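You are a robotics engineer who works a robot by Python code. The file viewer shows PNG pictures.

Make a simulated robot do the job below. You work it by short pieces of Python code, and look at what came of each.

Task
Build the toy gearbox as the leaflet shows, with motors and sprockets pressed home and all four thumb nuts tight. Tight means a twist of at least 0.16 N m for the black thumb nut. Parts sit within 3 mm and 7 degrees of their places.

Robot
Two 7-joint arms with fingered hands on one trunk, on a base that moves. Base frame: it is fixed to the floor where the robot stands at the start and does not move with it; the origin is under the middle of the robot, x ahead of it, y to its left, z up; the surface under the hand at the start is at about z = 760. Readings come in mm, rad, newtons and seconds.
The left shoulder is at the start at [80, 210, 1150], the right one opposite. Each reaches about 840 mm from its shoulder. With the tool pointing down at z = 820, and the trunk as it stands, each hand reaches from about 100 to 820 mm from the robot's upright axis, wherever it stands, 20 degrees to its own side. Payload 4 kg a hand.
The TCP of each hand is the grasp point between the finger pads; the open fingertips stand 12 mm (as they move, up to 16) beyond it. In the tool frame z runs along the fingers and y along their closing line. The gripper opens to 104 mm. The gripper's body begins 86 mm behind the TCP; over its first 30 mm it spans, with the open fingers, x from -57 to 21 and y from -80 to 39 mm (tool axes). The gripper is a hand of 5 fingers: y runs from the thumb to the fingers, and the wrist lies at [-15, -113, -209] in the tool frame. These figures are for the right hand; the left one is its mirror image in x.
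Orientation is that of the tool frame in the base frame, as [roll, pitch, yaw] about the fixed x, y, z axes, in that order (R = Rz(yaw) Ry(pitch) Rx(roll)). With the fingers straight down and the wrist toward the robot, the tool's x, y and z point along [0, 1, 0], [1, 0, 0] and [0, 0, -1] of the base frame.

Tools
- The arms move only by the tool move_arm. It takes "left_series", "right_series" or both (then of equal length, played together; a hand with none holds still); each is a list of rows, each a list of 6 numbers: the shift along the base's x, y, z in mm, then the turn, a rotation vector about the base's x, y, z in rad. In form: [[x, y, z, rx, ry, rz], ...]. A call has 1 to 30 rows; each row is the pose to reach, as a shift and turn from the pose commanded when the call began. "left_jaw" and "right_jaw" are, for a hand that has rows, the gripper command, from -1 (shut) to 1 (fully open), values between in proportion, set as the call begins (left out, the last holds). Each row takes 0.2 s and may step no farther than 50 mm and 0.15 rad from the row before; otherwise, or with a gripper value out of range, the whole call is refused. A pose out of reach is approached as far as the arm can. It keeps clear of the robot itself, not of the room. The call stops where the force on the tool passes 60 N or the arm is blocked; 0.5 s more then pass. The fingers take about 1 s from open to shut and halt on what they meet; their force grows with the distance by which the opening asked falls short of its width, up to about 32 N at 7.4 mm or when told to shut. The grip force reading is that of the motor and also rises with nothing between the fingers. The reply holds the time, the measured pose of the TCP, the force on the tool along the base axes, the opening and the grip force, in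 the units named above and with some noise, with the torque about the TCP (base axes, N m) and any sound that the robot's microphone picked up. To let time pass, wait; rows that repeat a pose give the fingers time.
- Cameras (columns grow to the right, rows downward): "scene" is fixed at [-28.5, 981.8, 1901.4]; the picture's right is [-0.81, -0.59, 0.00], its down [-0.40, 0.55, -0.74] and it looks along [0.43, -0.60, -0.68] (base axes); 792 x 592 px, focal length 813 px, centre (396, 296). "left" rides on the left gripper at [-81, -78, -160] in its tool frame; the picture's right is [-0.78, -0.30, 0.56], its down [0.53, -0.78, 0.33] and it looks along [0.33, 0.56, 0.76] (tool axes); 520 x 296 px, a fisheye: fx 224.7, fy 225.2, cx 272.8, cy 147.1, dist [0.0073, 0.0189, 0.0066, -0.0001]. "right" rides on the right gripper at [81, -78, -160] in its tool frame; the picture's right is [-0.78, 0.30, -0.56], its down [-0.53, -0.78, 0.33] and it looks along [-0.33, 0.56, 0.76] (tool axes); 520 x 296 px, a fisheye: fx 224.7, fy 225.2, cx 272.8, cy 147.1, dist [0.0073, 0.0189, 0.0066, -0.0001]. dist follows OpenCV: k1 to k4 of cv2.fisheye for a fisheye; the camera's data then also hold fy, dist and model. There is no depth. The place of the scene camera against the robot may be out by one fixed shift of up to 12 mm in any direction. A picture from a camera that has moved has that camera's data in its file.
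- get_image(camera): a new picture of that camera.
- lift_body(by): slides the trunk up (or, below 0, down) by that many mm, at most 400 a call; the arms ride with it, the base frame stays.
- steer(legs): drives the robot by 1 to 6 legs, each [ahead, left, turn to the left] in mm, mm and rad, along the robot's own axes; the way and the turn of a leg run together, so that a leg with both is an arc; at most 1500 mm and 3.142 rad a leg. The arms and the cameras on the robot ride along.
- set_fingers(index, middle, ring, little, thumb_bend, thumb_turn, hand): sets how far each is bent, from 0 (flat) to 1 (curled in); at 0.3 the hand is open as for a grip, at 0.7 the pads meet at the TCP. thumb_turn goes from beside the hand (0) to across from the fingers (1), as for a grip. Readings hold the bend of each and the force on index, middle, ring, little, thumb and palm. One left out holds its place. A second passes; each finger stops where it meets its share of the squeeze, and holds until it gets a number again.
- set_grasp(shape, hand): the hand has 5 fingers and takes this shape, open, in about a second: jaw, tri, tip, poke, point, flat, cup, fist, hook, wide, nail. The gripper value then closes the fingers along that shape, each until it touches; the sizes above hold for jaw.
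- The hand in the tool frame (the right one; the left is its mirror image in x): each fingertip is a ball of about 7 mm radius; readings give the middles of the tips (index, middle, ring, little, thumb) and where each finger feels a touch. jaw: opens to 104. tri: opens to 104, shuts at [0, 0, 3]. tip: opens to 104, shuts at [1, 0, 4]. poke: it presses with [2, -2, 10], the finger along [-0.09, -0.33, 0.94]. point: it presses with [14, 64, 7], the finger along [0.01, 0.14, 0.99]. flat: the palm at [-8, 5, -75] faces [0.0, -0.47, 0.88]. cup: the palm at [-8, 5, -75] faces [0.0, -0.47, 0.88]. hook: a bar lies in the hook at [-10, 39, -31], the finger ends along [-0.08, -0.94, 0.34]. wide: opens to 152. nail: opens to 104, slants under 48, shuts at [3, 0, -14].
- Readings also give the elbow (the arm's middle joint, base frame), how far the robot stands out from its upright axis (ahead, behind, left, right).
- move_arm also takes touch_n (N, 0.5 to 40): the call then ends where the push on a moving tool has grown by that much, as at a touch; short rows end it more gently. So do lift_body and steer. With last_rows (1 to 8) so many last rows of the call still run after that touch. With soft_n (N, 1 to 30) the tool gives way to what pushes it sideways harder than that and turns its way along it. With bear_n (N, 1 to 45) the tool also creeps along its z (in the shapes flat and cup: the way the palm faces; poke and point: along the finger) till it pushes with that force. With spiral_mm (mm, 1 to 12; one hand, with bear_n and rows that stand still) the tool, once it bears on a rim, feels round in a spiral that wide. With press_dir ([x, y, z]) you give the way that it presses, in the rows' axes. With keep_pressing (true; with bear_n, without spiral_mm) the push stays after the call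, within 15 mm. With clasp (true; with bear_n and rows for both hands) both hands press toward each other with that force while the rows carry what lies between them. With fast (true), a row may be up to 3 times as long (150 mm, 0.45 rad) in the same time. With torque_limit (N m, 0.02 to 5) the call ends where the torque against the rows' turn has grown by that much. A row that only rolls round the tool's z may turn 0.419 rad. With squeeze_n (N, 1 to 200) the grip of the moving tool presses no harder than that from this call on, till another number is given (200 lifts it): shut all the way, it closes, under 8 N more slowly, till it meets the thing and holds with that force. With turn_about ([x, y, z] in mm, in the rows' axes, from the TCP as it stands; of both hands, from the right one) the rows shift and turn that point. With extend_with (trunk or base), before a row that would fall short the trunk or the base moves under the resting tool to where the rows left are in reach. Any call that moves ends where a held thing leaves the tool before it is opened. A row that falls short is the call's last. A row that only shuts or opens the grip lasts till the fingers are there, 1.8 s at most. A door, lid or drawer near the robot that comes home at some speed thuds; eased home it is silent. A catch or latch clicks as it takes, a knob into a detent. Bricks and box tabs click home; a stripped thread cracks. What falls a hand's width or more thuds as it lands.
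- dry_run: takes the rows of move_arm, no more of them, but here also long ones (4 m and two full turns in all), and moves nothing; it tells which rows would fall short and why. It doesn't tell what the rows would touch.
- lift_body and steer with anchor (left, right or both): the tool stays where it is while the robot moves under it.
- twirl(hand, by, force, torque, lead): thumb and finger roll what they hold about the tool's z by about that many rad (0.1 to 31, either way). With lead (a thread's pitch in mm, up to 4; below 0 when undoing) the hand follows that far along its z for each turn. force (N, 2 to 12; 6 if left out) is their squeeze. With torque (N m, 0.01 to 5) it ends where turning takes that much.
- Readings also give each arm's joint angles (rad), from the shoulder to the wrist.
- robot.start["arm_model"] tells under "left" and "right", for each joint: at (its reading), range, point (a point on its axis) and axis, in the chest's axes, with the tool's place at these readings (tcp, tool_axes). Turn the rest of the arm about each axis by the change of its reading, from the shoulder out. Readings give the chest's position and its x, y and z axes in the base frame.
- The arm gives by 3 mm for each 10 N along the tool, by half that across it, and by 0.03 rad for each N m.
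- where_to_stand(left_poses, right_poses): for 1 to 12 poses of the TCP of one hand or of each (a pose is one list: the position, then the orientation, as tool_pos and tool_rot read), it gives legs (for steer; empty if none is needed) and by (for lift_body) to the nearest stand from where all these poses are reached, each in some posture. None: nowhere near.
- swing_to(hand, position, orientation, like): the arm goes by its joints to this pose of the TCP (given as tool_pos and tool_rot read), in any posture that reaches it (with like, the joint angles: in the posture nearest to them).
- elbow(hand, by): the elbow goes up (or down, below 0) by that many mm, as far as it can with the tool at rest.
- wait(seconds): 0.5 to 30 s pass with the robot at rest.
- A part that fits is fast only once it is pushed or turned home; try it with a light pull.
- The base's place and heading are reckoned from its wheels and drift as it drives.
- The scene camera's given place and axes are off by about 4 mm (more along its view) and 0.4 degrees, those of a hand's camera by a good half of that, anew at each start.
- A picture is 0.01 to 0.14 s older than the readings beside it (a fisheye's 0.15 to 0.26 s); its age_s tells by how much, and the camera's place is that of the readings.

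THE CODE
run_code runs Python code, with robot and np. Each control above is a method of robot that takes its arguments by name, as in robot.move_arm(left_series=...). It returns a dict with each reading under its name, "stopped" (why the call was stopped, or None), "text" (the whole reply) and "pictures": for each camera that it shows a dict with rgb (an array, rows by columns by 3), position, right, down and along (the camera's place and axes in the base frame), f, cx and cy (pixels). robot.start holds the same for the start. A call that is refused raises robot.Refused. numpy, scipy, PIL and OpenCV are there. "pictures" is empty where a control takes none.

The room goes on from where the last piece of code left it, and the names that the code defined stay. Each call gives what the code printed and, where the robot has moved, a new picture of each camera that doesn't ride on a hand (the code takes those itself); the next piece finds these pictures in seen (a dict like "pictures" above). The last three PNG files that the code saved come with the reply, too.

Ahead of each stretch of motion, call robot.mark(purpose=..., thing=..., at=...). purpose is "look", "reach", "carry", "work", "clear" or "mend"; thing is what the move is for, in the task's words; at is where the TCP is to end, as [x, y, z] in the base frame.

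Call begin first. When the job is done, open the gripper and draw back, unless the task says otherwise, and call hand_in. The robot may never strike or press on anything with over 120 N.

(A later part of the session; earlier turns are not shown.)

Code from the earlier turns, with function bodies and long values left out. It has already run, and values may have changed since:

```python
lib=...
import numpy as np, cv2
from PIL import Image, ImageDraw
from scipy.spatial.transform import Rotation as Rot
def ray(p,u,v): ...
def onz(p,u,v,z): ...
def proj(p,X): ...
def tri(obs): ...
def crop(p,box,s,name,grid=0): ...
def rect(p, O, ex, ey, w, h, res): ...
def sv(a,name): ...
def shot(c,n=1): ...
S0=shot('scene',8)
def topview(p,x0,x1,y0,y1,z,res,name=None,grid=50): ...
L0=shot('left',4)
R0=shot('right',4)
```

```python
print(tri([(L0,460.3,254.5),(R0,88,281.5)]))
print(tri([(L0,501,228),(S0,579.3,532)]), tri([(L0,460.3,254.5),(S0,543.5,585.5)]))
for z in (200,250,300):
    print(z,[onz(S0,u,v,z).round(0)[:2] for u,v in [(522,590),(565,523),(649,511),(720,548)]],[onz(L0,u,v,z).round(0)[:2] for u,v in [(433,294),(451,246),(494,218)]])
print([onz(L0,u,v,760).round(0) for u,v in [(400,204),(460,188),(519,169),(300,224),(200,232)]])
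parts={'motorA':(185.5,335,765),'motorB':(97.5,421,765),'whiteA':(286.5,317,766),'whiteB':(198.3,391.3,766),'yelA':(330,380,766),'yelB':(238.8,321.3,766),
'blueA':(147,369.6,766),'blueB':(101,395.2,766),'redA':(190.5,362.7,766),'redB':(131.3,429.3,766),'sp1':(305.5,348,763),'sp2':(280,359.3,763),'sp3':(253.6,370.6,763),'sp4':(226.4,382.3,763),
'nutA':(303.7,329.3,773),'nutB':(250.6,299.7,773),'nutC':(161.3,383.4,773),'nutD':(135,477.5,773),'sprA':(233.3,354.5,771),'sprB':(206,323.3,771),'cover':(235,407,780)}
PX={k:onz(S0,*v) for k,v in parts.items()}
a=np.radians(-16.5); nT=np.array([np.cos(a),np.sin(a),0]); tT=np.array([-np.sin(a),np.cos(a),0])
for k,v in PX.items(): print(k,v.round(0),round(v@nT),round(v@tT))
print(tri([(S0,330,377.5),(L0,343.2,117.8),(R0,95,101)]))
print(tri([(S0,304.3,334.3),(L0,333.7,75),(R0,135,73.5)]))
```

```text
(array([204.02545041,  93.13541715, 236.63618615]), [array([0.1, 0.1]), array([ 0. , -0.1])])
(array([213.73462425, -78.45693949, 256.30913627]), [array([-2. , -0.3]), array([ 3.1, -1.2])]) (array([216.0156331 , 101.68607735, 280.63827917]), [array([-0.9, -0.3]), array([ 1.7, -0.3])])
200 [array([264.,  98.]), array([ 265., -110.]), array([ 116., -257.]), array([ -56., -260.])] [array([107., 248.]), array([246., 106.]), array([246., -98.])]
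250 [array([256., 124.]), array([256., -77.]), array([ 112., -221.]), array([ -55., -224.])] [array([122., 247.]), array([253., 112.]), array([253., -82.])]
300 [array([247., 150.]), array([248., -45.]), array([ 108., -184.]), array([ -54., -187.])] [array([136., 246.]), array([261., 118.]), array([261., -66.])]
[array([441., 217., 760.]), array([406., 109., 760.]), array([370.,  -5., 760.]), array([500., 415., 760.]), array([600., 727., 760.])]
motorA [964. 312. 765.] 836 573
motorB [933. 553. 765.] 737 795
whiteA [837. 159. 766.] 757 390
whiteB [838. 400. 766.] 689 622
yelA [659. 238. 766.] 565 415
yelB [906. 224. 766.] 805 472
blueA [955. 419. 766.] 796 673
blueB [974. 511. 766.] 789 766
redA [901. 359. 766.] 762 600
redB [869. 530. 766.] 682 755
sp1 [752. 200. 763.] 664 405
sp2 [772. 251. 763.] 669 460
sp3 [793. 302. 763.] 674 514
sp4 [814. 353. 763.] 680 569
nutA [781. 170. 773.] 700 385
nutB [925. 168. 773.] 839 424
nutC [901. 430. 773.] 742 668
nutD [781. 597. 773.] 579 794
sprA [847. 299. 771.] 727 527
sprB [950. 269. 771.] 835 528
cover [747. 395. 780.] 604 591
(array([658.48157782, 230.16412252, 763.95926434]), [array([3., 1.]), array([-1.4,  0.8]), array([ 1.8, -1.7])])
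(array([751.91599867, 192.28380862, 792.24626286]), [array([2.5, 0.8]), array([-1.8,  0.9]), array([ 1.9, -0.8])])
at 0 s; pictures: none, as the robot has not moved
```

```python
lib2='''
AM=robot.start['arm_model']
def fk(side,q,full=False):
    m=AM[side]; R=np.eye(3); t=np.zeros(3); pts=[]; ax=[]
    for i in range(7):
        a=np.array(m['axis'][i],float); a/=np.linalg.norm(a); p=np.array(m['point'][i],float)
        pts.append(R@p+t); ax.append(R@a)
        Ri=Rot.from_rotvec(a*(q[i]-m['at'][i])).as_matrix()
        t=R@(p-Ri@p)+t; R=R@Ri
    X=R@np.array(m['tcp'])+t; Rt=R@np.array(m['tool_axes']).T
    return (X,Rt,np.array(pts),np.array(ax)) if full else (X,Rt)
def ik(side,X,Rt,q0,it=60,w=0.02):
    q=np.array(q0,float); rg=np.array(AM[side]['range'])
    for k in range(it):
        x,R,pts,ax=fk(side,q,True)
        e=np.r_[X-x,Rot.from_matrix(Rt@R.T).as_rotvec()*300]
        if np.linalg.norm(e)<0.3: break
        J=np.vstack([np.cross(ax,x-pts).T,ax.T*300])
        free=np.ones(7,bool)
        for _ in range(3):
            Jf=J*free
            dq=Jf.T@np.linalg.solve(Jf@Jf.T+100*np.eye(6),e)
            bad=((q<=rg[:,0]+1e-6)&(dq<0))|((q>=rg[:,1]-1e-6)&(dq>0))
            if not bad.any(): break
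            free&=~bad
        dq*=min(1,0.3/max(abs(dq).max(),1e-9))
        q=np.clip(q+dq,rg[:,0],rg[:,1])
    x,R,pts,ax=fk(side,q,True)
    return q,np.linalg.norm(np.r_[X-x,Rot.from_matrix(Rt@R.T).as_rotvec()*300]),pts
def Rz(a): return Rot.from_euler('z',a).as_matrix()
RD=np.array([[0,1,0],[1,0,0],[0,0,-1.]])
def Rdown(deg): return Rz(np.radians(deg))@RD
def eul(R): return Rot.from_matrix(R).as_euler('xyz')
def mat(e): return Rot.from_euler('xyz',e).as_matrix()
'''
open('lib2.py','w').write(lib2); exec(lib2)
print('leaflet truck BL',onz(L0,437,65,760), onz(R0,184,172,760), tri([(R0,295,69),(S0,368.5,171)]))
print('leaflet truck BR',tri([(R0,311,286),(S0,558,235)]))
for z in (950,1000,1030): print(z,onz(S0,661,50,z))
print('fixture',tri([(R0,239,266.5),(S0,514.5,284.5)]))
def W(n,t,z): return n*nT+t*tT+np.array([0,0,z])
def test(bn,bt,hd,cz,verbose=True):
    B=W(bn,bt,0); h=np.radians(hd-16.5); Rb=Rz(h); C=B+Rb@np.array([11,0,cz])
    Sh=C+Rb@np.array([77,209,0])
    out=[]
    T=[(k,np.r_[v[:2],775],None) for k,v in PX.items() if k in('motorA','motorB','blueB','yelA','nutB','nutD','cover')]
    T+=[('mid',W(540,150,880),-25),('gM',W(520,-60,810),0),('gR',W(520,-165,810),0),('gRn',W(475,-165,810),0),('gP',W(520,-215,840),-30),('gPn',W(475,-215,840),-30)]
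    for k,X,yw in T:
        yaw=np.degrees(np.arctan2(*(X-Sh)[[1,0]])) if yw is None else yw-16.5
        q,e,pts=ik('left',Rb.T@(X-C),Rb.T@Rdown(yaw),AM['left']['at'])
        el=C+Rb@pts[3]
        if verbose: print(k,round(yaw),round(e,1),q.round(2),'elbow',round(el@nT),round(el@tT),round(el[2]))
    print('shoulder',round(Sh@nT),round(Sh@tT))
test(65,215,-30,1080)
test(65,200,-35,1120)
```

```text
leaflet truck BL [635.33859979 -20.15902382 760.        ] [635.44469938 -17.71185368 760.        ] (array([ 791.82324783,  -63.55855499, 1011.79271413]), [array([-0.1,  0. ]), array([-0., -0.])])
leaflet truck BR (array([ 519.21823103, -417.82315168,  762.30733381]), [array([-3.2, -2.3]), array([ 3.5, -3.2])])
950 [  572.37823323 -1018.57385358   950.        ]
1000 [ 540.7996     -913.44594452 1000.        ]
1030 [ 521.85242005 -850.36919909 1030.        ]
fixture (array([ 511.33706527, -206.00321766,  761.99692767]), [array([-1.4, -3.4]), array([ 3.7, -0.8])])
motorA 4 0.0 [ 1.11  0.99 -0.48  0.88  0.31 -1.15  0.15] elbow 441 493 901
motorB 26 0.0 [ 1.39  1.09 -0.34  0.64  0.26 -1.06  0.08] elbow 407 553 926
yelA -5 0.0 [ 1.55  0.05 -0.78  2.21  0.06 -1.6  -0.02] elbow 235 360 780
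blueB 21 0.1 [ 1.28  1.2  -0.36  0.42  0.3  -0.96  0.05] elbow 441 544 956
nutB -10 0.0 [ 0.96  0.9  -0.57  1.08  0.33 -1.23  0.21] elbow 444 457 881
nutD 36 0.0 [ 1.76  0.74 -0.45  1.31  0.22 -1.34  0.15] elbow 301 533 847
cover 17 0.0 [ 1.66  0.42 -0.62  1.84  0.17 -1.53  0.16] elbow 280 454 800
mid -42 0.1 [ 0.67  0.74 -0.89  2.18  0.38 -1.99  0.63] elbow 435 395 851
gM -16 0.0 [-0.12  0.92 -0.91  1.4   0.06 -1.93  1.38] elbow 441 225 891
gR -16 0.1 [-0.42  1.16 -0.84  0.85  0.12 -1.71  1.44] elbow 415 142 948
gRn -16 0.1 [-0.46  1.14 -0.9   0.93  0.15 -1.8   1.53] elbow 407 138 945
gP -46 0.0 [-0.37  1.23 -0.88  0.84  0.31 -1.44  0.98] elbow 432 144 969
gPn -46 0.0 [-0.41  1.2  -0.9   0.94  0.29 -1.52  1.06] elbow 422 140 961
shoulder 246 352
motorA 7 0.1 [ 1.23  0.94 -0.45  0.81  0.28 -1.05  0.13] elbow 441 462 930
motorB 28 0.0 [ 1.48  1.13 -0.31  0.42  0.25 -0.89  0.04] elbow 422 526 975
yelA 1 0.0 [ 1.77 -0.12 -0.74  2.15  0.01 -1.43 -0.15] elbow 225 281 824
blueB 23 0.1 [ 1.35  1.29 -0.3   0.11  0.3  -0.75 -0.01] elbow 462 515 1019
nutB -6 0.0 [ 1.1   0.81 -0.55  1.06  0.28 -1.15  0.19] elbow 435 426 903
nutD 39 0.0 [ 1.79  0.72 -0.31  1.16  0.15 -1.21  0.09] elbow 321 492 882
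cover 21 0.0 [ 1.8   0.35 -0.59  1.75  0.13 -1.39  0.12] elbow 279 406 833
mid -42 0.0 [ 0.92  0.46 -0.95  2.26  0.22 -1.89  0.41] elbow 369 373 847
gM -16 0.0 [ 0.04  0.76 -0.94  1.52 -0.04 -1.9   1.38] elbow 432 228 895
gR -16 0.0 [-0.27  1.   -0.85  1.02  0.05 -1.73  1.47] elbow 425 141 948
gRn -16 0.0 [-0.33  0.97 -0.87  1.09  0.04 -1.82  1.54] elbow 412 136 941
gP -46 0.0 [-0.21  1.07 -0.9   1.03  0.23 -1.46  1.02] elbow 445 144 967
gPn -46 0.0 [-0.25  1.05 -0.92  1.11  0.21 -1.54  1.1 ] elbow 434 138 961
shoulder 257 321
at 0 s; pictures: none, as the robot has not moved
```

```python
def onplane(p,u,v,N,c):
    d=ray(p,u,v); o=np.array(p['position']); return o+d*(c-o@N)/(d@N)
for uv in [(430,552),(400,578),(470,528)]:
    print([onplane(S0,*uv,nT,c).round(0) for c in (361,400)])
test(62,235,-30,1150)
```

```text
[array([439., 211., 343.]), array([466., 166., 252.])]
[array([462., 288., 325.]), array([491., 248., 232.])]
[array([407., 102., 322.]), array([432.,  50., 230.])]
motorA 2 0.1 [ 1.08  0.91 -0.51  0.78  0.3  -0.98  0.15] elbow 430 498 952
motorB 24 0.0 [ 1.37  0.99 -0.37  0.59  0.26 -0.91  0.08] elbow 397 557 971
yelA -9 0.1 [ 1.56 -0.19 -0.74  2.08 -0.   -1.3  -0.22] elbow 195 317 859
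blueB 19 0.3 [ 1.24  1.12 -0.38  0.34  0.32 -0.79  0.04] elbow 436 550 1005
nutB -12 0.1 [ 0.93  0.82 -0.61  0.96  0.31 -1.04  0.2 ] elbow 430 464 934
nutD 35 0.0 [ 1.74  0.59 -0.45  1.28  0.17 -1.18  0.13] elbow 288 518 892
cover 15 0.0 [ 1.64  0.23 -0.6   1.76  0.09 -1.31  0.07] elbow 256 424 855
mid -42 0.0 [ 0.72  0.48 -1.02  2.1   0.13 -1.75  0.53] elbow 367 413 880
gM -16 0.1 [-0.17  0.84 -0.92  1.23 -0.   -1.73  1.45] elbow 419 245 942
gR -16 0.1 [-0.52  1.13 -0.84  0.59  0.1  -1.49  1.5 ] elbow 389 150 1011
gRn -16 0.1 [-0.56  1.09 -0.85  0.69  0.09 -1.59  1.57] elbow 378 150 1000
gP -46 0.2 [-0.46  1.18 -0.89  0.62  0.27 -1.23  1.01] elbow 408 154 1026
gPn -46 0.1 [-0.49  1.14 -0.91  0.73  0.24 -1.32  1.1 ] elbow 399 153 1016
shoulder 243 372
at 0 s; pictures: none, as the robot has not moved
```

```python
def show(r,h='left',extra=()):
    print('stopped:',r['stopped'],'t',r['time'])
    for k in ('tool_pos','tool_rot','force','wrist_torque','gripper_width','grip_force','finger forces','elbow')+tuple(extra):
        print(' ',k,r[f'{h}_{k}'],end=';')
    print()
    known=('time','left_','right_','trunk','robot x','stands','chest')
    for l in r['text'].split('\n'):
        if l and not l.startswith(known): print('  >>',l)
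B=W(62,230,0); th=np.radians(-46.5)+0.003
d=B[:2]-np.array([-7.1,-0.1])
leg=(th/2)/np.sin(th/2)*(Rz(-th/2)[:2,:2]@d)
print(B,leg,th)
robot.mark(purpose='reach',thing='stand between the parts tray and the gearbox',at=[676,67,1030])
r=robot.steer(legs=[[float(leg[0]),float(leg[1]),float(th)]])
print(r['text'])
L1=shot('left',3); R1=shot('right',3)
crop(L1,(0,0,520,296),2,'a.png'); crop(R1,(0,0,520,296),2,'b.png')
```

```text
[124.77035284 202.91958765   0.        ] [ 42.52750769 245.14973126] -0.8085781021773633
time: 2.6
left_tool_pos: [672.4, 76.0, 1031.3]
left_tool_rot: [-3.14, 0.0, 0.769]
left_force: [0.0, -0.6, -0.3]
left_wrist_torque: [0.0, 0.03, -0.03]
left_gripper_width: 103.7
left_grip_force: 0.1
left_shape: jaw
left_bend: [0.3, 0.3, 0.3, 0.3, 0.3, 0.97]
left_finger forces: [0.0, 0.0, 0.0, 0.0, 0.0, 0.0]
left_fingertips: [[-6.1, 58.4, 3.1], [10.5, 59.2, 4.0], [28.2, 60.2, 0.1], [42.8, 57.2, -18.5], [0.5, -58.9, 2.6]]
left_joint angles: [0.827, 1.011, -0.539, 1.937, 0.752, -2.016, 0.262]
left_elbow: [582.3, 311.7, 976.3]
right_tool_pos: [472.5, -246.4, 1059.1]
right_tool_rot: [-3.141, 0.003, 0.769]
right_force: [0.7, 0.3, -0.2]
right_wrist_torque: [0.01, 0.02, 0.03]
right_gripper_width: 103.6
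right_grip_force: 0.1
right_shape: jaw
right_bend: [0.3, 0.3, 0.3, 0.3, 0.3, 0.97]
right_finger forces: [0.0, 0.0, 0.0, 0.0, 0.1, 0.0]
right_fingertips: [[6.5, 57.6, 2.4], [-10.5, 58.2, 3.7], [-28.2, 59.4, -0.4], [-42.8, 56.7, -18.7], [0.7, -59.2, 2.3]]
right_joint angles: [-0.328, 1.107, -0.012, 1.527, -0.211, -2.007, 0.187]
right_elbow: [266.0, -120.1, 995.0]
trunk travel left (down, up): [-525.0, 315.0]
robot x, y, heading: [132.1, 202.8, -0.802]
stands out: [638.0, 270.0, 468.0, 292.0]
chest position: [131.7, 203.4, 1151.0]
chest axes: [[0.6956, -0.7185, -0.0026], [0.7185, 0.6956, -0.0003], [0.002, -0.0016, 1.0]]
at 3 s; pictures: scene, a.png, b.png
```

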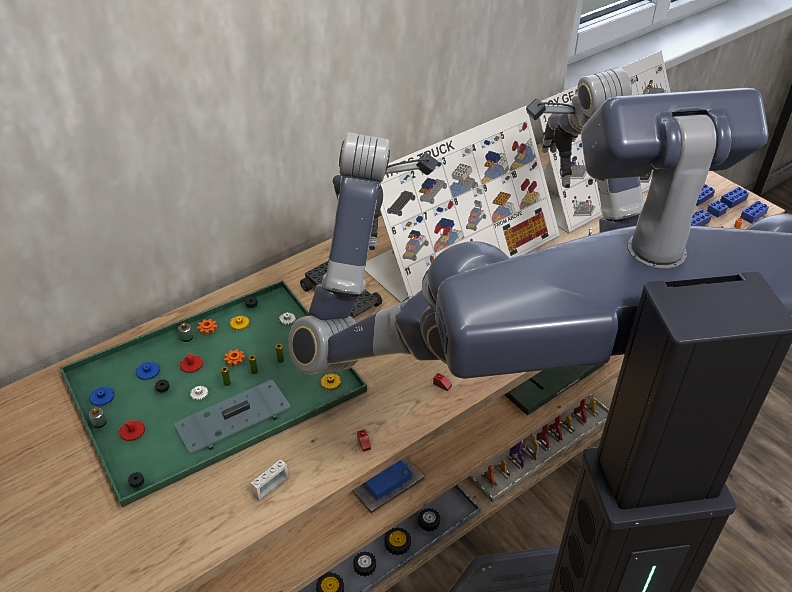

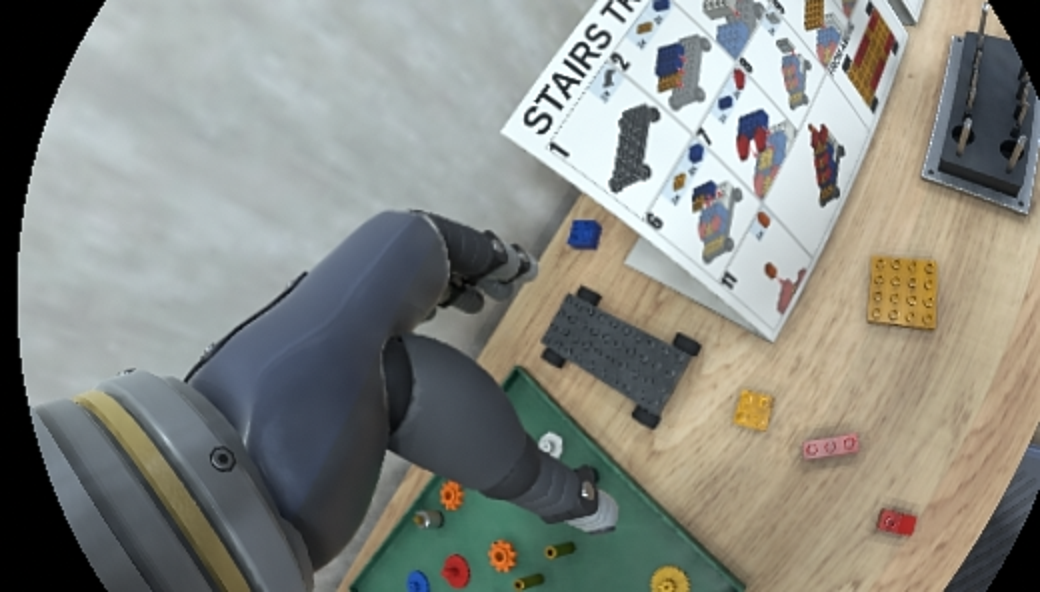

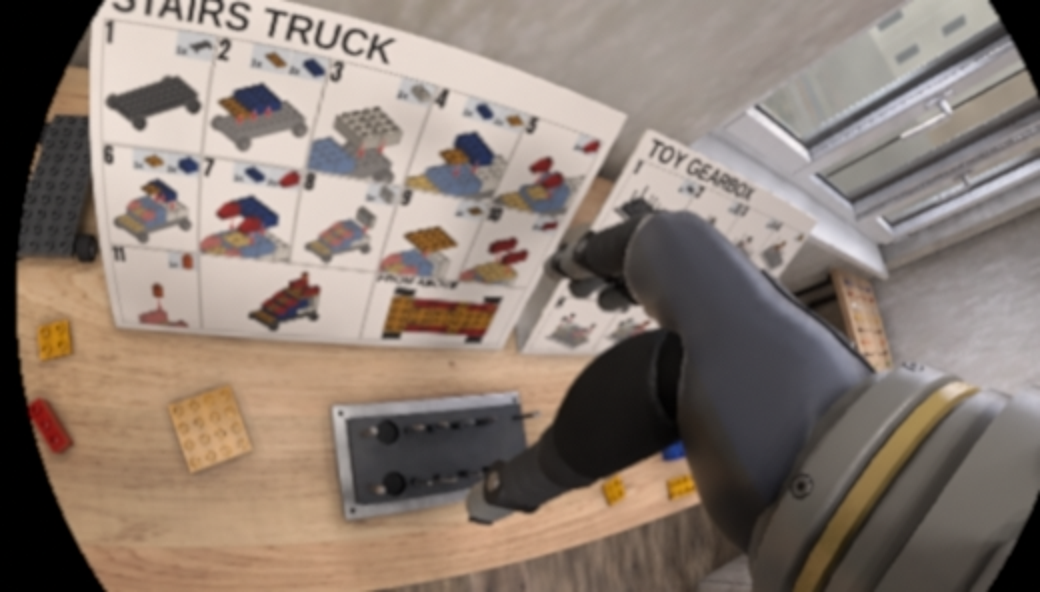

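```python
S1=seen['scene']
TR=tri([(R1,408,109),(S0,661.5,50.5)]); print(TR)
BL=onz(R1,259,176.5,761); BR=onz(S0,684,171,761); print(BL,BR)
TL=TR[0]+(BL-BR); print(TL,proj(R1,TL))
LC=[TL,TR[0],BR,BL]
for c in LC: print(round(c@nT),round(c@tT),round(c[2]))
CAM={'left':dict(p=np.array([-81,-78,-160.])),'right':dict(p=np.array([81,-78,-160.]))}
def tool(r,h): return np.array(r[f'{h}_tool_pos']),mat(r[f'{h}_tool_rot'])
for h,p in (('left',L1),('right',R1)):
    X,R=tool(r,h); CAM[h]['p']=R.T@(p['position']-X); CAM[h]['R']=R.T@np.array([p['right'],p['down'],p['along']]).T
    CAM[h]['i']={k:p[k] for k in('f','fy','cx','cy','dist','model')}
    print(h,CAM[h]['p'],CAM[h]['R'].T)
def vcam(h,X,R):
    c=dict(CAM[h]['i']); Rc=R@CAM[h]['R']; c.update(position=X+R@CAM[h]['p'],right=Rc[:,0],down=Rc[:,1],along=Rc[:,2]); return c
mask=np.zeros((296,520),np.uint8)
cv2.fillPoly(mask,[np.array([(268,130),(325,100),(350,103),(440,178),(520,190),(520,296),(370,296),(372,265),(340,230),(240,266),(228,245),(265,215),(290,172)])],1)
yy,xx=np.mgrid[:296,:520]; mask[np.hypot(xx-272.8,yy-147)>255]=1; mask[:3]=1; mask[-3:]=1
DT=cv2.distanceTransform(1-mask,cv2.DIST_L2,3)
def chest(r): return np.array(r['chest position']),np.array(r['chest axes']).T
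C,Rc=chest(r); print(Rc)
```

```text
(array([ 526.82327124, -867.83213566, 1022.34790404]), [array([-0.2,  0.5]), array([-0.3, -0.7])])
[ 502.00034281 -437.94057132  761.        ] [ 385.94977826 -817.73687855  761.        ]
[ 642.8738358  -488.03582843 1022.34790404] [325.91736545  64.9207529 ]
755 -285 1022
752 -682 1022
602 -674 761
606 -277 761
left [ -80.70182281  -78.48938399 -158.57519477] [[-0.77754326 -0.29512909  0.55517074]
 [ 0.53298239 -0.77785907  0.33303928]
 [ 0.33354377  0.55485829  0.76211727]]
right [  82.40217149  -77.97286498 -159.30174029] [[-0.77756419  0.29570058 -0.55504515]
 [-0.53325683 -0.77787432  0.33256233]
 [-0.33338727  0.5545334   0.76247508]]
[[ 6.956e-01  7.185e-01  2.000e-03]
 [-7.185e-01  6.956e-01 -1.600e-03]
 [-2.600e-03 -3.000e-04  1.000e+00]]
at 3 s; pictures: none, as the robot has not moved
```

```python
from scipy.optimize import minimize
def q_ok(h,X,R,r):
    C,Rc=chest(r)
    q,e,pts=ik(h,Rc.T@(X-C),Rc.T@R,r[f'{h}_joint angles'])
    return q,e,C+pts@Rc.T
LP=np.array([LC[3]+(LC[2]-LC[3])*a+(LC[0]-LC[3])*b for a in np.linspace(0,1,7) for b in np.linspace(0,0.88,5)])
Nl=np.cross(LC[2]-LC[3],LC[0]-LC[3]); Nl/=np.linalg.norm(Nl); print(Nl)
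def pose_of(x): return x[:3],Rot.from_rotvec(x[3:]/300).as_matrix()@Rdown(-65)
def cost(x):
    X,R=pose_of(x); c=vcam('right',X,R); uv=proj(c,LP)
    pen=0
    for u,v in uv:
        uu,vv=np.clip(u,0,519),np.clip(v,0,295)
        dd=cv2.getRectSubPix(DT,(1,1),(float(uu),float(vv)))[0,0]-np.hypot(u-uu,v-vv)-(cv2.getRectSubPix(DT2,(1,1),(float(uu),float(vv)))[0,0])
        pen+=max(0,3-dd)**2
    D=c['position']-LP; dist=np.linalg.norm(D,axis=1); res=(dist**2/np.maximum(D@Nl,1)*dist)**.5
    wr=X+R@np.array([-15,-113,-209]); sh=C+Rc@np.array([77,-211,0])
    pen+=max(0,np.linalg.norm(wr-sh)-570)**2+max(0,900-X[2])**2+max(0,130-(X-LC[3])@Nl)**2
    return res.mean()+0.3*res.max()+pen*0.3+0.0012*x[3:]@x[3:]
DT2=cv2.distanceTransform(mask,cv2.DIST_L2,3)
best=[]
rng=np.random.default_rng(0)
for k in range(12):
    x0=np.r_[W(450,-550,950)+rng.normal(0,40,3),rng.normal(0,80,3)]
    o=minimize(cost,x0,method='Nelder-Mead',options=dict(maxfev=1200,initial_simplex=np.vstack([x0,x0+40*np.eye(6)])))
    best.append((o.fun,o.x))
best.sort(key=lambda t:t[0])
for f,x in best[:4]:
    X,R=pose_of(x); q,e,pts=q_ok('right',X,R,r); c=vcam('right',X,R)
    print(round(f),X.round(),(round(X@nT),round(X@tT)),R[:,2].round(2),R[:,1].round(2),round(e,1),q.round(2),pts[3].round(),proj(c,LC).round().tolist())
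```

```text
[-0.83031494  0.25371104  0.49619332]
597 [ 306. -646.  932.] (477, -532) [ 0.44 -0.1  -0.89] [ 0.58 -0.73  0.37] 0.0 [ 0.48  1.2   0.42  0.51  0.48 -1.02 -0.76] [ 119. -258. 1025.] [[69.0, -20.0], [301.0, 35.0], [273.0, 186.0], [51.0, 190.0]]
597 [ 305. -647.  922.] (476, -533) [ 0.49 -0.12 -0.87] [ 0.56 -0.72  0.42] 0.0 [ 0.48  1.15  0.43  0.54  0.56 -0.99 -0.82] [ 117. -251. 1011.] [[68.0, -19.0], [297.0, 36.0], [273.0, 188.0], [45.0, 193.0]]
598 [ 336. -657.  959.] (509, -534) [ 0.43 -0.2  -0.88] [ 0.6  -0.67  0.45] 0.0 [ 0.44  1.22  0.37  0.51  0.52 -0.93 -0.81] [ 130. -257. 1031.] [[69.0, -16.0], [301.0, 65.0], [261.0, 216.0], [30.0, 206.0]]
599 [ 335. -651.  952.] (506, -529) [ 0.44 -0.24 -0.86] [ 0.58 -0.66  0.48] 0.2 [ 0.42  1.15  0.36  0.61  0.55 -0.92 -0.82] [ 131. -246. 1011.] [[74.0, -22.0], [300.0, 67.0], [260.0, 216.0], [26.0, 204.0]]
at 3 s; pictures: none, as the robot has not moved
```

```python
from scipy.interpolate import CubicSpline, PchipInterpolator
from scipy.spatial.transform import Slerp
ST={'r':r}
def cur(h): return tool(ST['r'],h)
def path(h,wps,vmax=45,wmax=0.13,n=None,ease=True,start=None):
    X0,R0=start if start is not None else cur(h)
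    Xs=[X0]; Rs=[R0]
    for w in wps:
        Xs.append(np.array(w[0],float)); Rs.append(w[1] if len(w)>1 and w[1] is not None else Rs[-1])
    Xs=np.array(Xs); rv=np.array([Rot.from_matrix(R@R0.T).as_rotvec() for R in Rs])
    seg=np.maximum(np.maximum(np.linalg.norm(np.diff(Xs,axis=0),axis=1)/vmax,np.linalg.norm(np.diff(rv,axis=0),axis=1)/wmax),1e-3)
    s=np.r_[0,np.cumsum(seg)]
    f=PchipInterpolator(s,np.c_[Xs-X0,rv]) if len(s)>2 else (lambda t: np.outer(np.atleast_1d(t)/s[-1],np.r_[Xs[1]-X0,rv[1]]))
    ss=np.linspace(0,s[-1],400); D=f(ss); d=np.diff(D,axis=0)
    L=np.r_[0,np.cumsum(np.maximum(np.maximum(np.linalg.norm(d[:,:3],axis=1)/vmax,np.linalg.norm(d[:,3:],axis=1)/wmax),1e-9))]
    N=max(1,int(np.ceil(L[-1]+(1.5 if ease and L[-1]>1.5 else 0)))) if n is None else n
    w=np.ones(N)
    if ease and N>=4: w[0]=0.55; w[-1]=0.3; w[-2]=0.7
    t=np.cumsum(w)/w.sum()*L[-1]
    return f(np.interp(t,L,ss))
LOG=[]
def mv(left=None,right=None,vmax=45,wmax=0.13,hold=0,dry=False,**kw):
    rows={}
    for h,w in (('left',left),('right',right)):
        if w is not None: rows[h]=path(h,w,vmax,wmax)
    N=max(len(v) for v in rows.values())
    for h,w in (('left',left),('right',right)):
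        if w is not None:
            v=path(h,w,vmax,wmax,n=N); kw[h+'_series']=np.round(np.vstack([v]+[v[-1:]]*hold),4).tolist()
    if dry:
        return robot.dry_run(**{k:v for k,v in kw.items() if k.endswith('series')})
    ST['r']=robot.move_arm(**kw); LOG.append(ST['r']); return ST['r']
Xr,Rr=pose_of(best[0][1]); Xr=Xr+[0,0,3]
Xl=W(730,580,900); Rl=Rdown(2)
print(Xl)
print(mv(left=[(Xl,Rl)],right=[(Xr,Rr)],dry=True)['text'])
```

```text
[864.66730638 348.78424459 900.        ]
every row is in reach
left fingertips at the last pose, as now bent (base frame): [[922.0, 346.0, 897.0], [923.0, 363.0, 896.0], [923.0, 380.0, 900.0], [920.0, 395.0, 919.0], [805.0, 348.0, 898.0]]
right fingertips at the last pose, as now bent (base frame): [[346.0, -683.0, 956.0], [335.0, -695.0, 951.0], [322.0, -707.0, 950.0], [302.0, -714.0, 962.0], [273.0, -602.0, 912.0]]
at 3 s; pictures: scene
```

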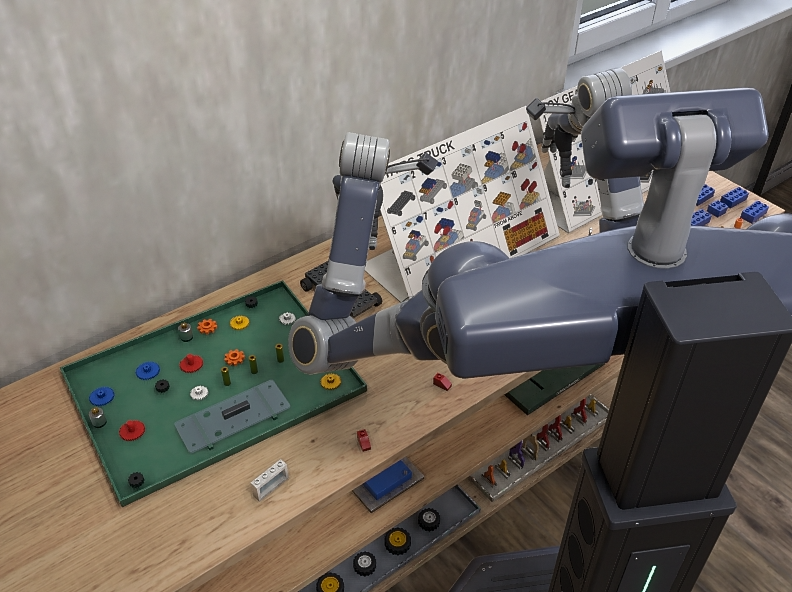

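```python
robot.mark(purpose='look',thing='gearbox leaflet (right hand), first motor (left hand)',at=Xr.round().tolist())
r=mv(left=[(Xl,Rl)],right=[(Xr,Rr)],left_jaw=0.0)
show(r); show(r,'right')
import time
time.sleep(0.4)
L2=shot('left',6); R2=shot('right',16)
crop(L2,(0,0,520,296),3,'a.png'); crop(R2,(20,0,340,220),5,'b.png')
```

```text
stopped: None t 6.2
  tool_pos [862.2, 350.6, 901.0];  tool_rot [-3.137, -0.001, 1.606];  force [0.1, 0.2, 0.4];  wrist_torque [0.01, 0.02, -0.03];  gripper_width 51.6;  grip_force 0.2;  finger forces [0.0, 0.1, 0.0, 0.0, 0.1, 0.0];  elbow [505.0, 434.0, 948.2];
  >> left joints allow a turn about the tool's z of: [1.92, -1.396]
  >> right joints allow a turn about the tool's z of: [1.571, -0.349]
stopped: None t 6.2
  tool_pos [307.9, -644.5, 937.1];  tool_rot [2.752, -0.268, 0.785];  force [-0.1, -0.2, 0.0];  wrist_torque [0.03, -0.01, -0.01];  gripper_width 103.5;  grip_force 0.0;  finger forces [0.0, 0.0, 0.0, 0.0, 0.0, 0.1];  elbow [124.5, -257.6, 1018.8];
  >> left joints allow a turn about the tool's z of: [1.92, -1.396]
  >> right joints allow a turn about the tool's z of: [1.571, -0.349]
at 6 s; pictures: scene, a.png, b.png
```

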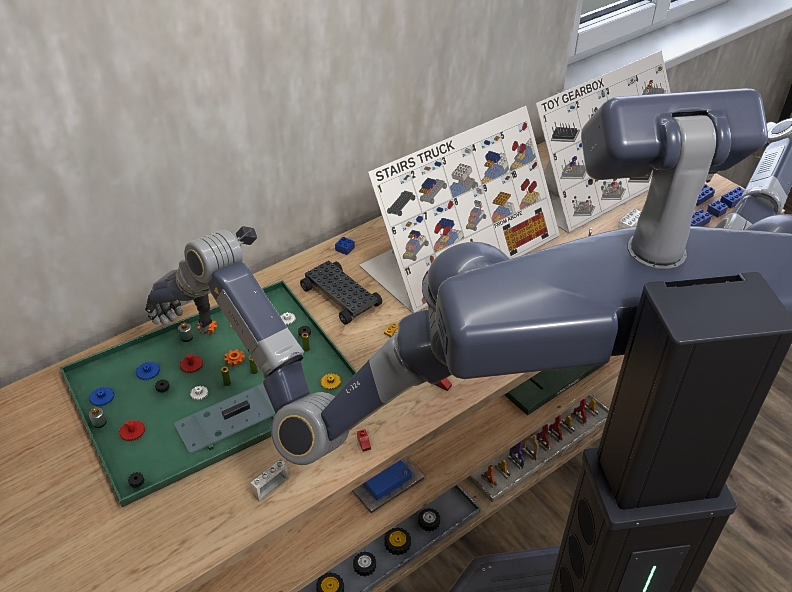

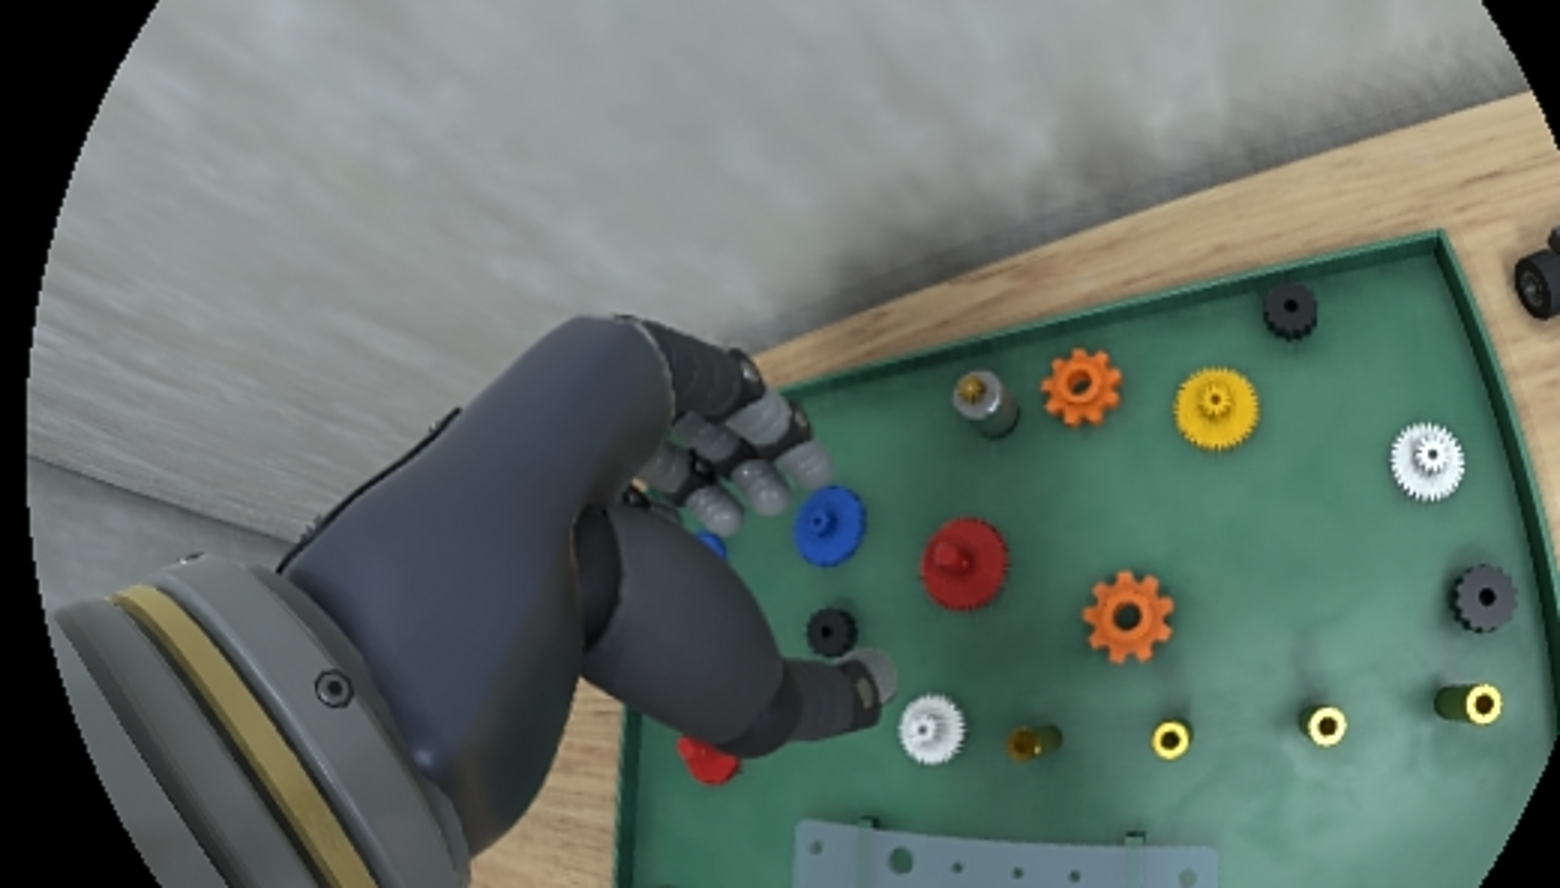

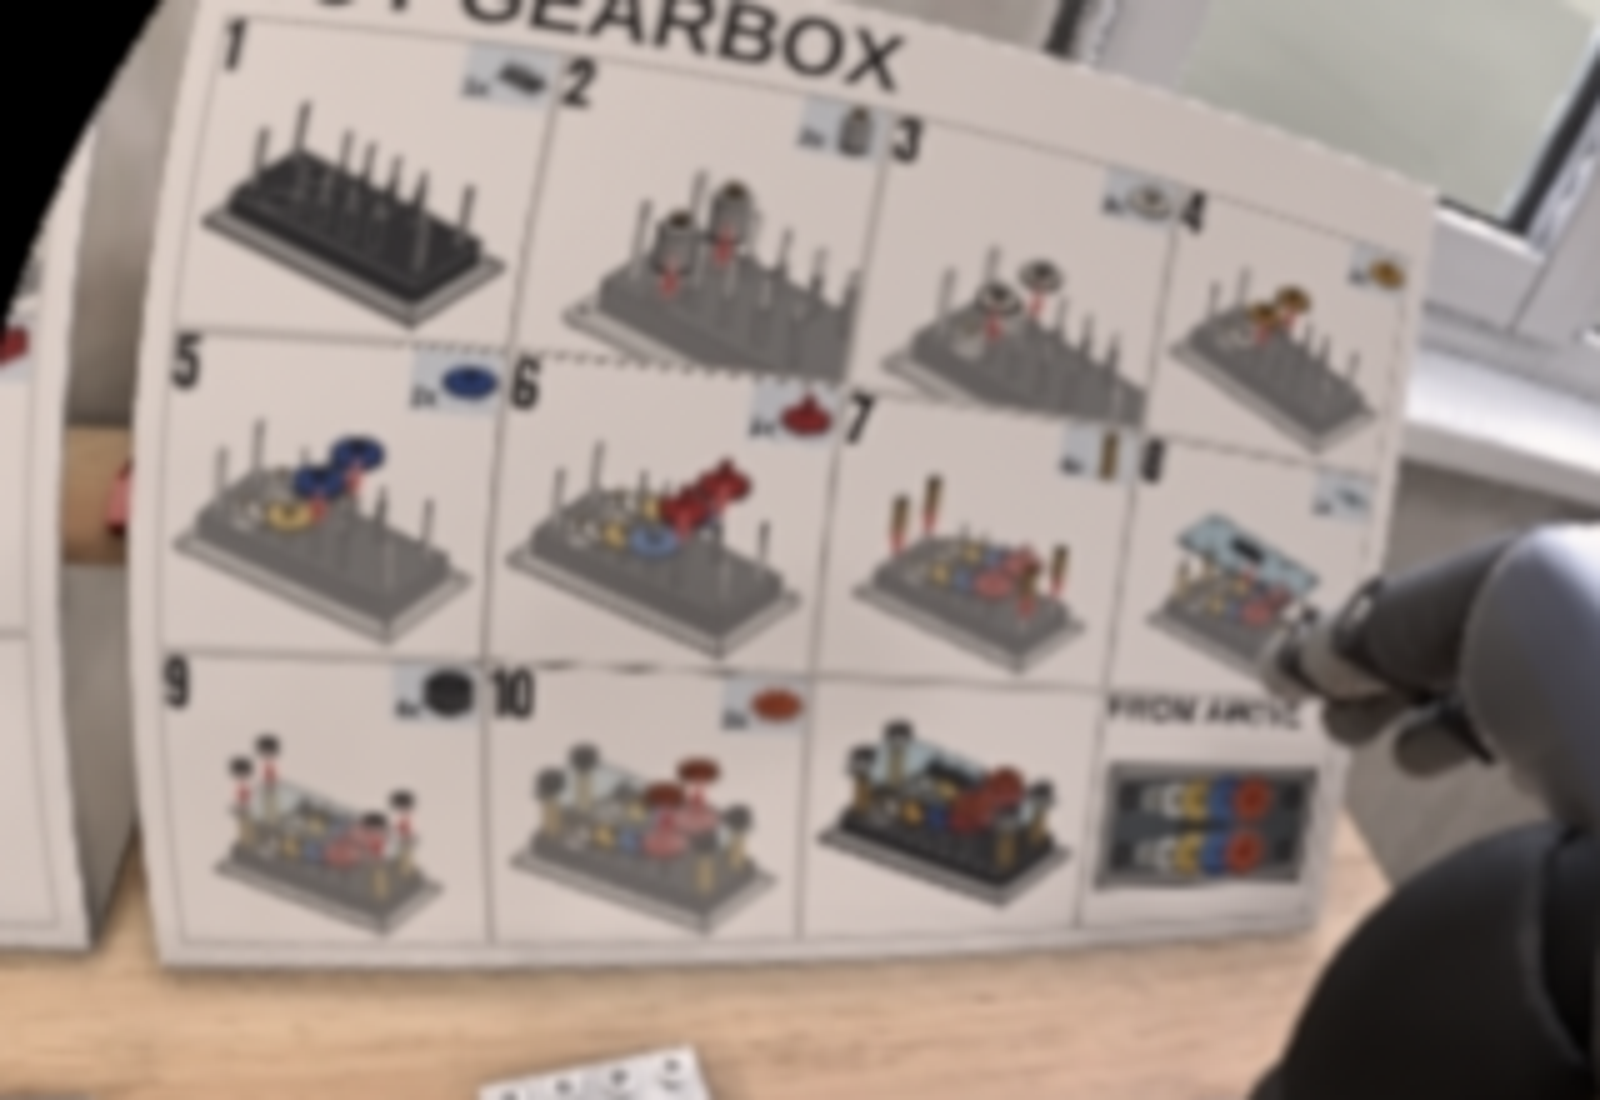

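```python
def deconv(a,sig,k=0.004):
    a=a.astype(np.float64); pad=16; b=np.pad(a,((pad,pad),(pad,pad),(0,0)),mode='reflect')
    fy=np.fft.fftfreq(b.shape[0])[:,None]; fx=np.fft.fftfreq(b.shape[1])[None]
    H=np.exp(-2*np.pi**2*sig**2*(fx**2+fy**2)); G=(1+k)*H/(H*H+k)
    return np.real(np.fft.ifft2(np.fft.fft2(b,axes=(0,1))*G[...,None],axes=(0,1)))[pad:-pad,pad:-pad].astype(np.float32)
def sharp(p,sig=1.0,k=0.004):
    q=dict(p); q['rgb']=deconv(p['rgb'],sig,k); return q
R2b=shot('right',30)
Rs=sharp(R2b,1.05,0.003)
crop(Rs,(45,0,190,130),9,'a.png'); crop(Rs,(180,20,315,140),9,'b.png'); crop(Rs,(45,125,300,195),6,'c.png')
```

```text
at 6 s; pictures: a.png, b.png, c.png
```

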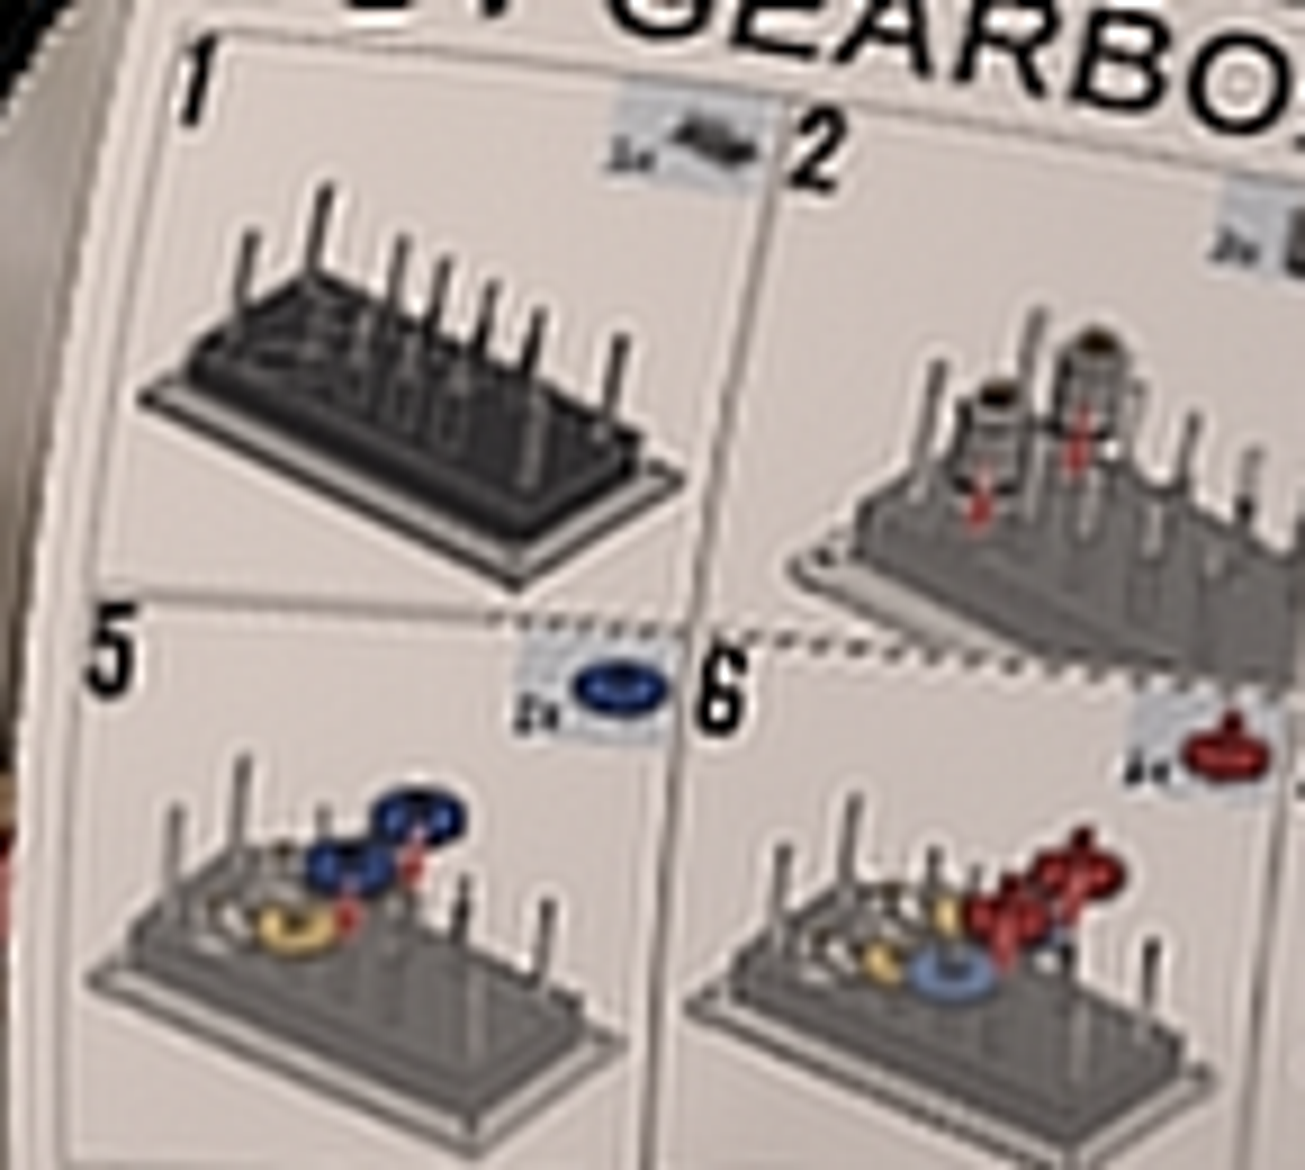

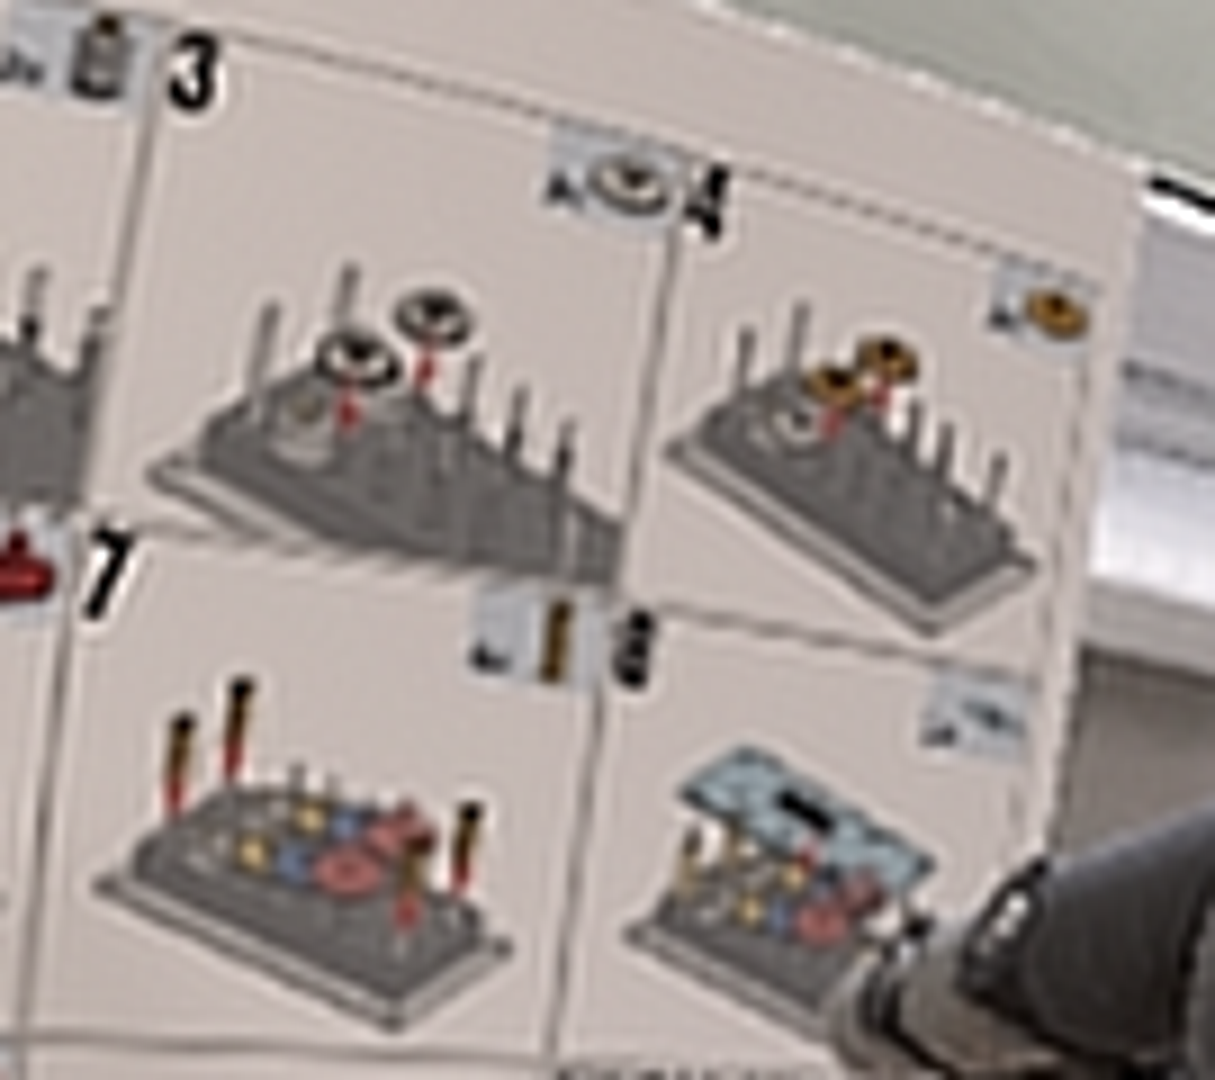

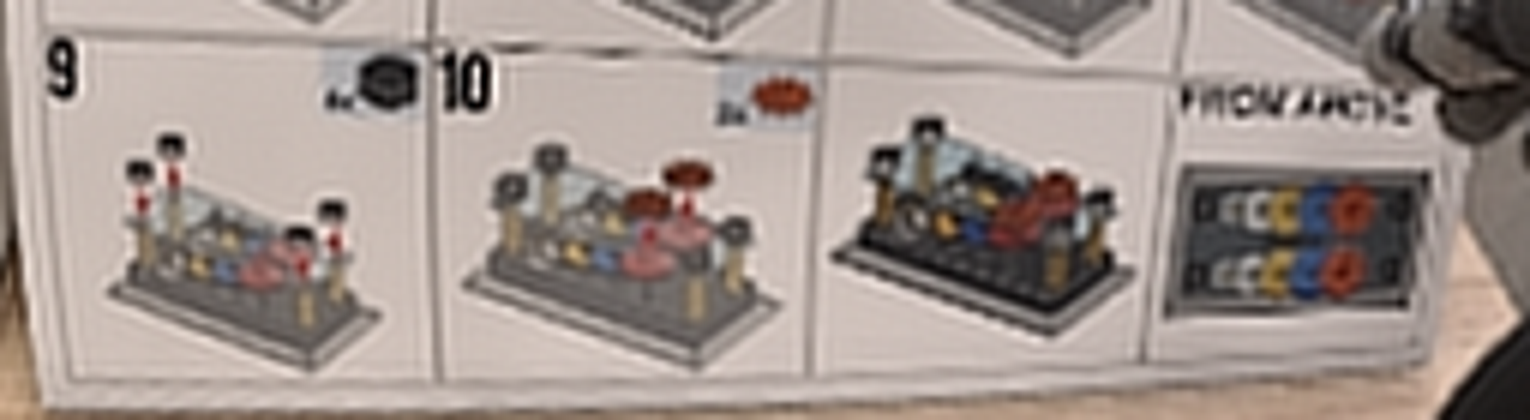

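```python
L2=shot('left',12)
crop(L2,(255,90,395,230),9,'a.png',10); crop(L2,(380,80,520,270),7,'b.png',10); crop(L2,(210,200,420,296),7,'c.png',10)
print(L2['position'],L2['along'])
```

```text
[ 788.8  267.6 1060.2] [ 0.5405  0.3517 -0.7644]
at 6 s; pictures: a.png, b.png, c.png
```

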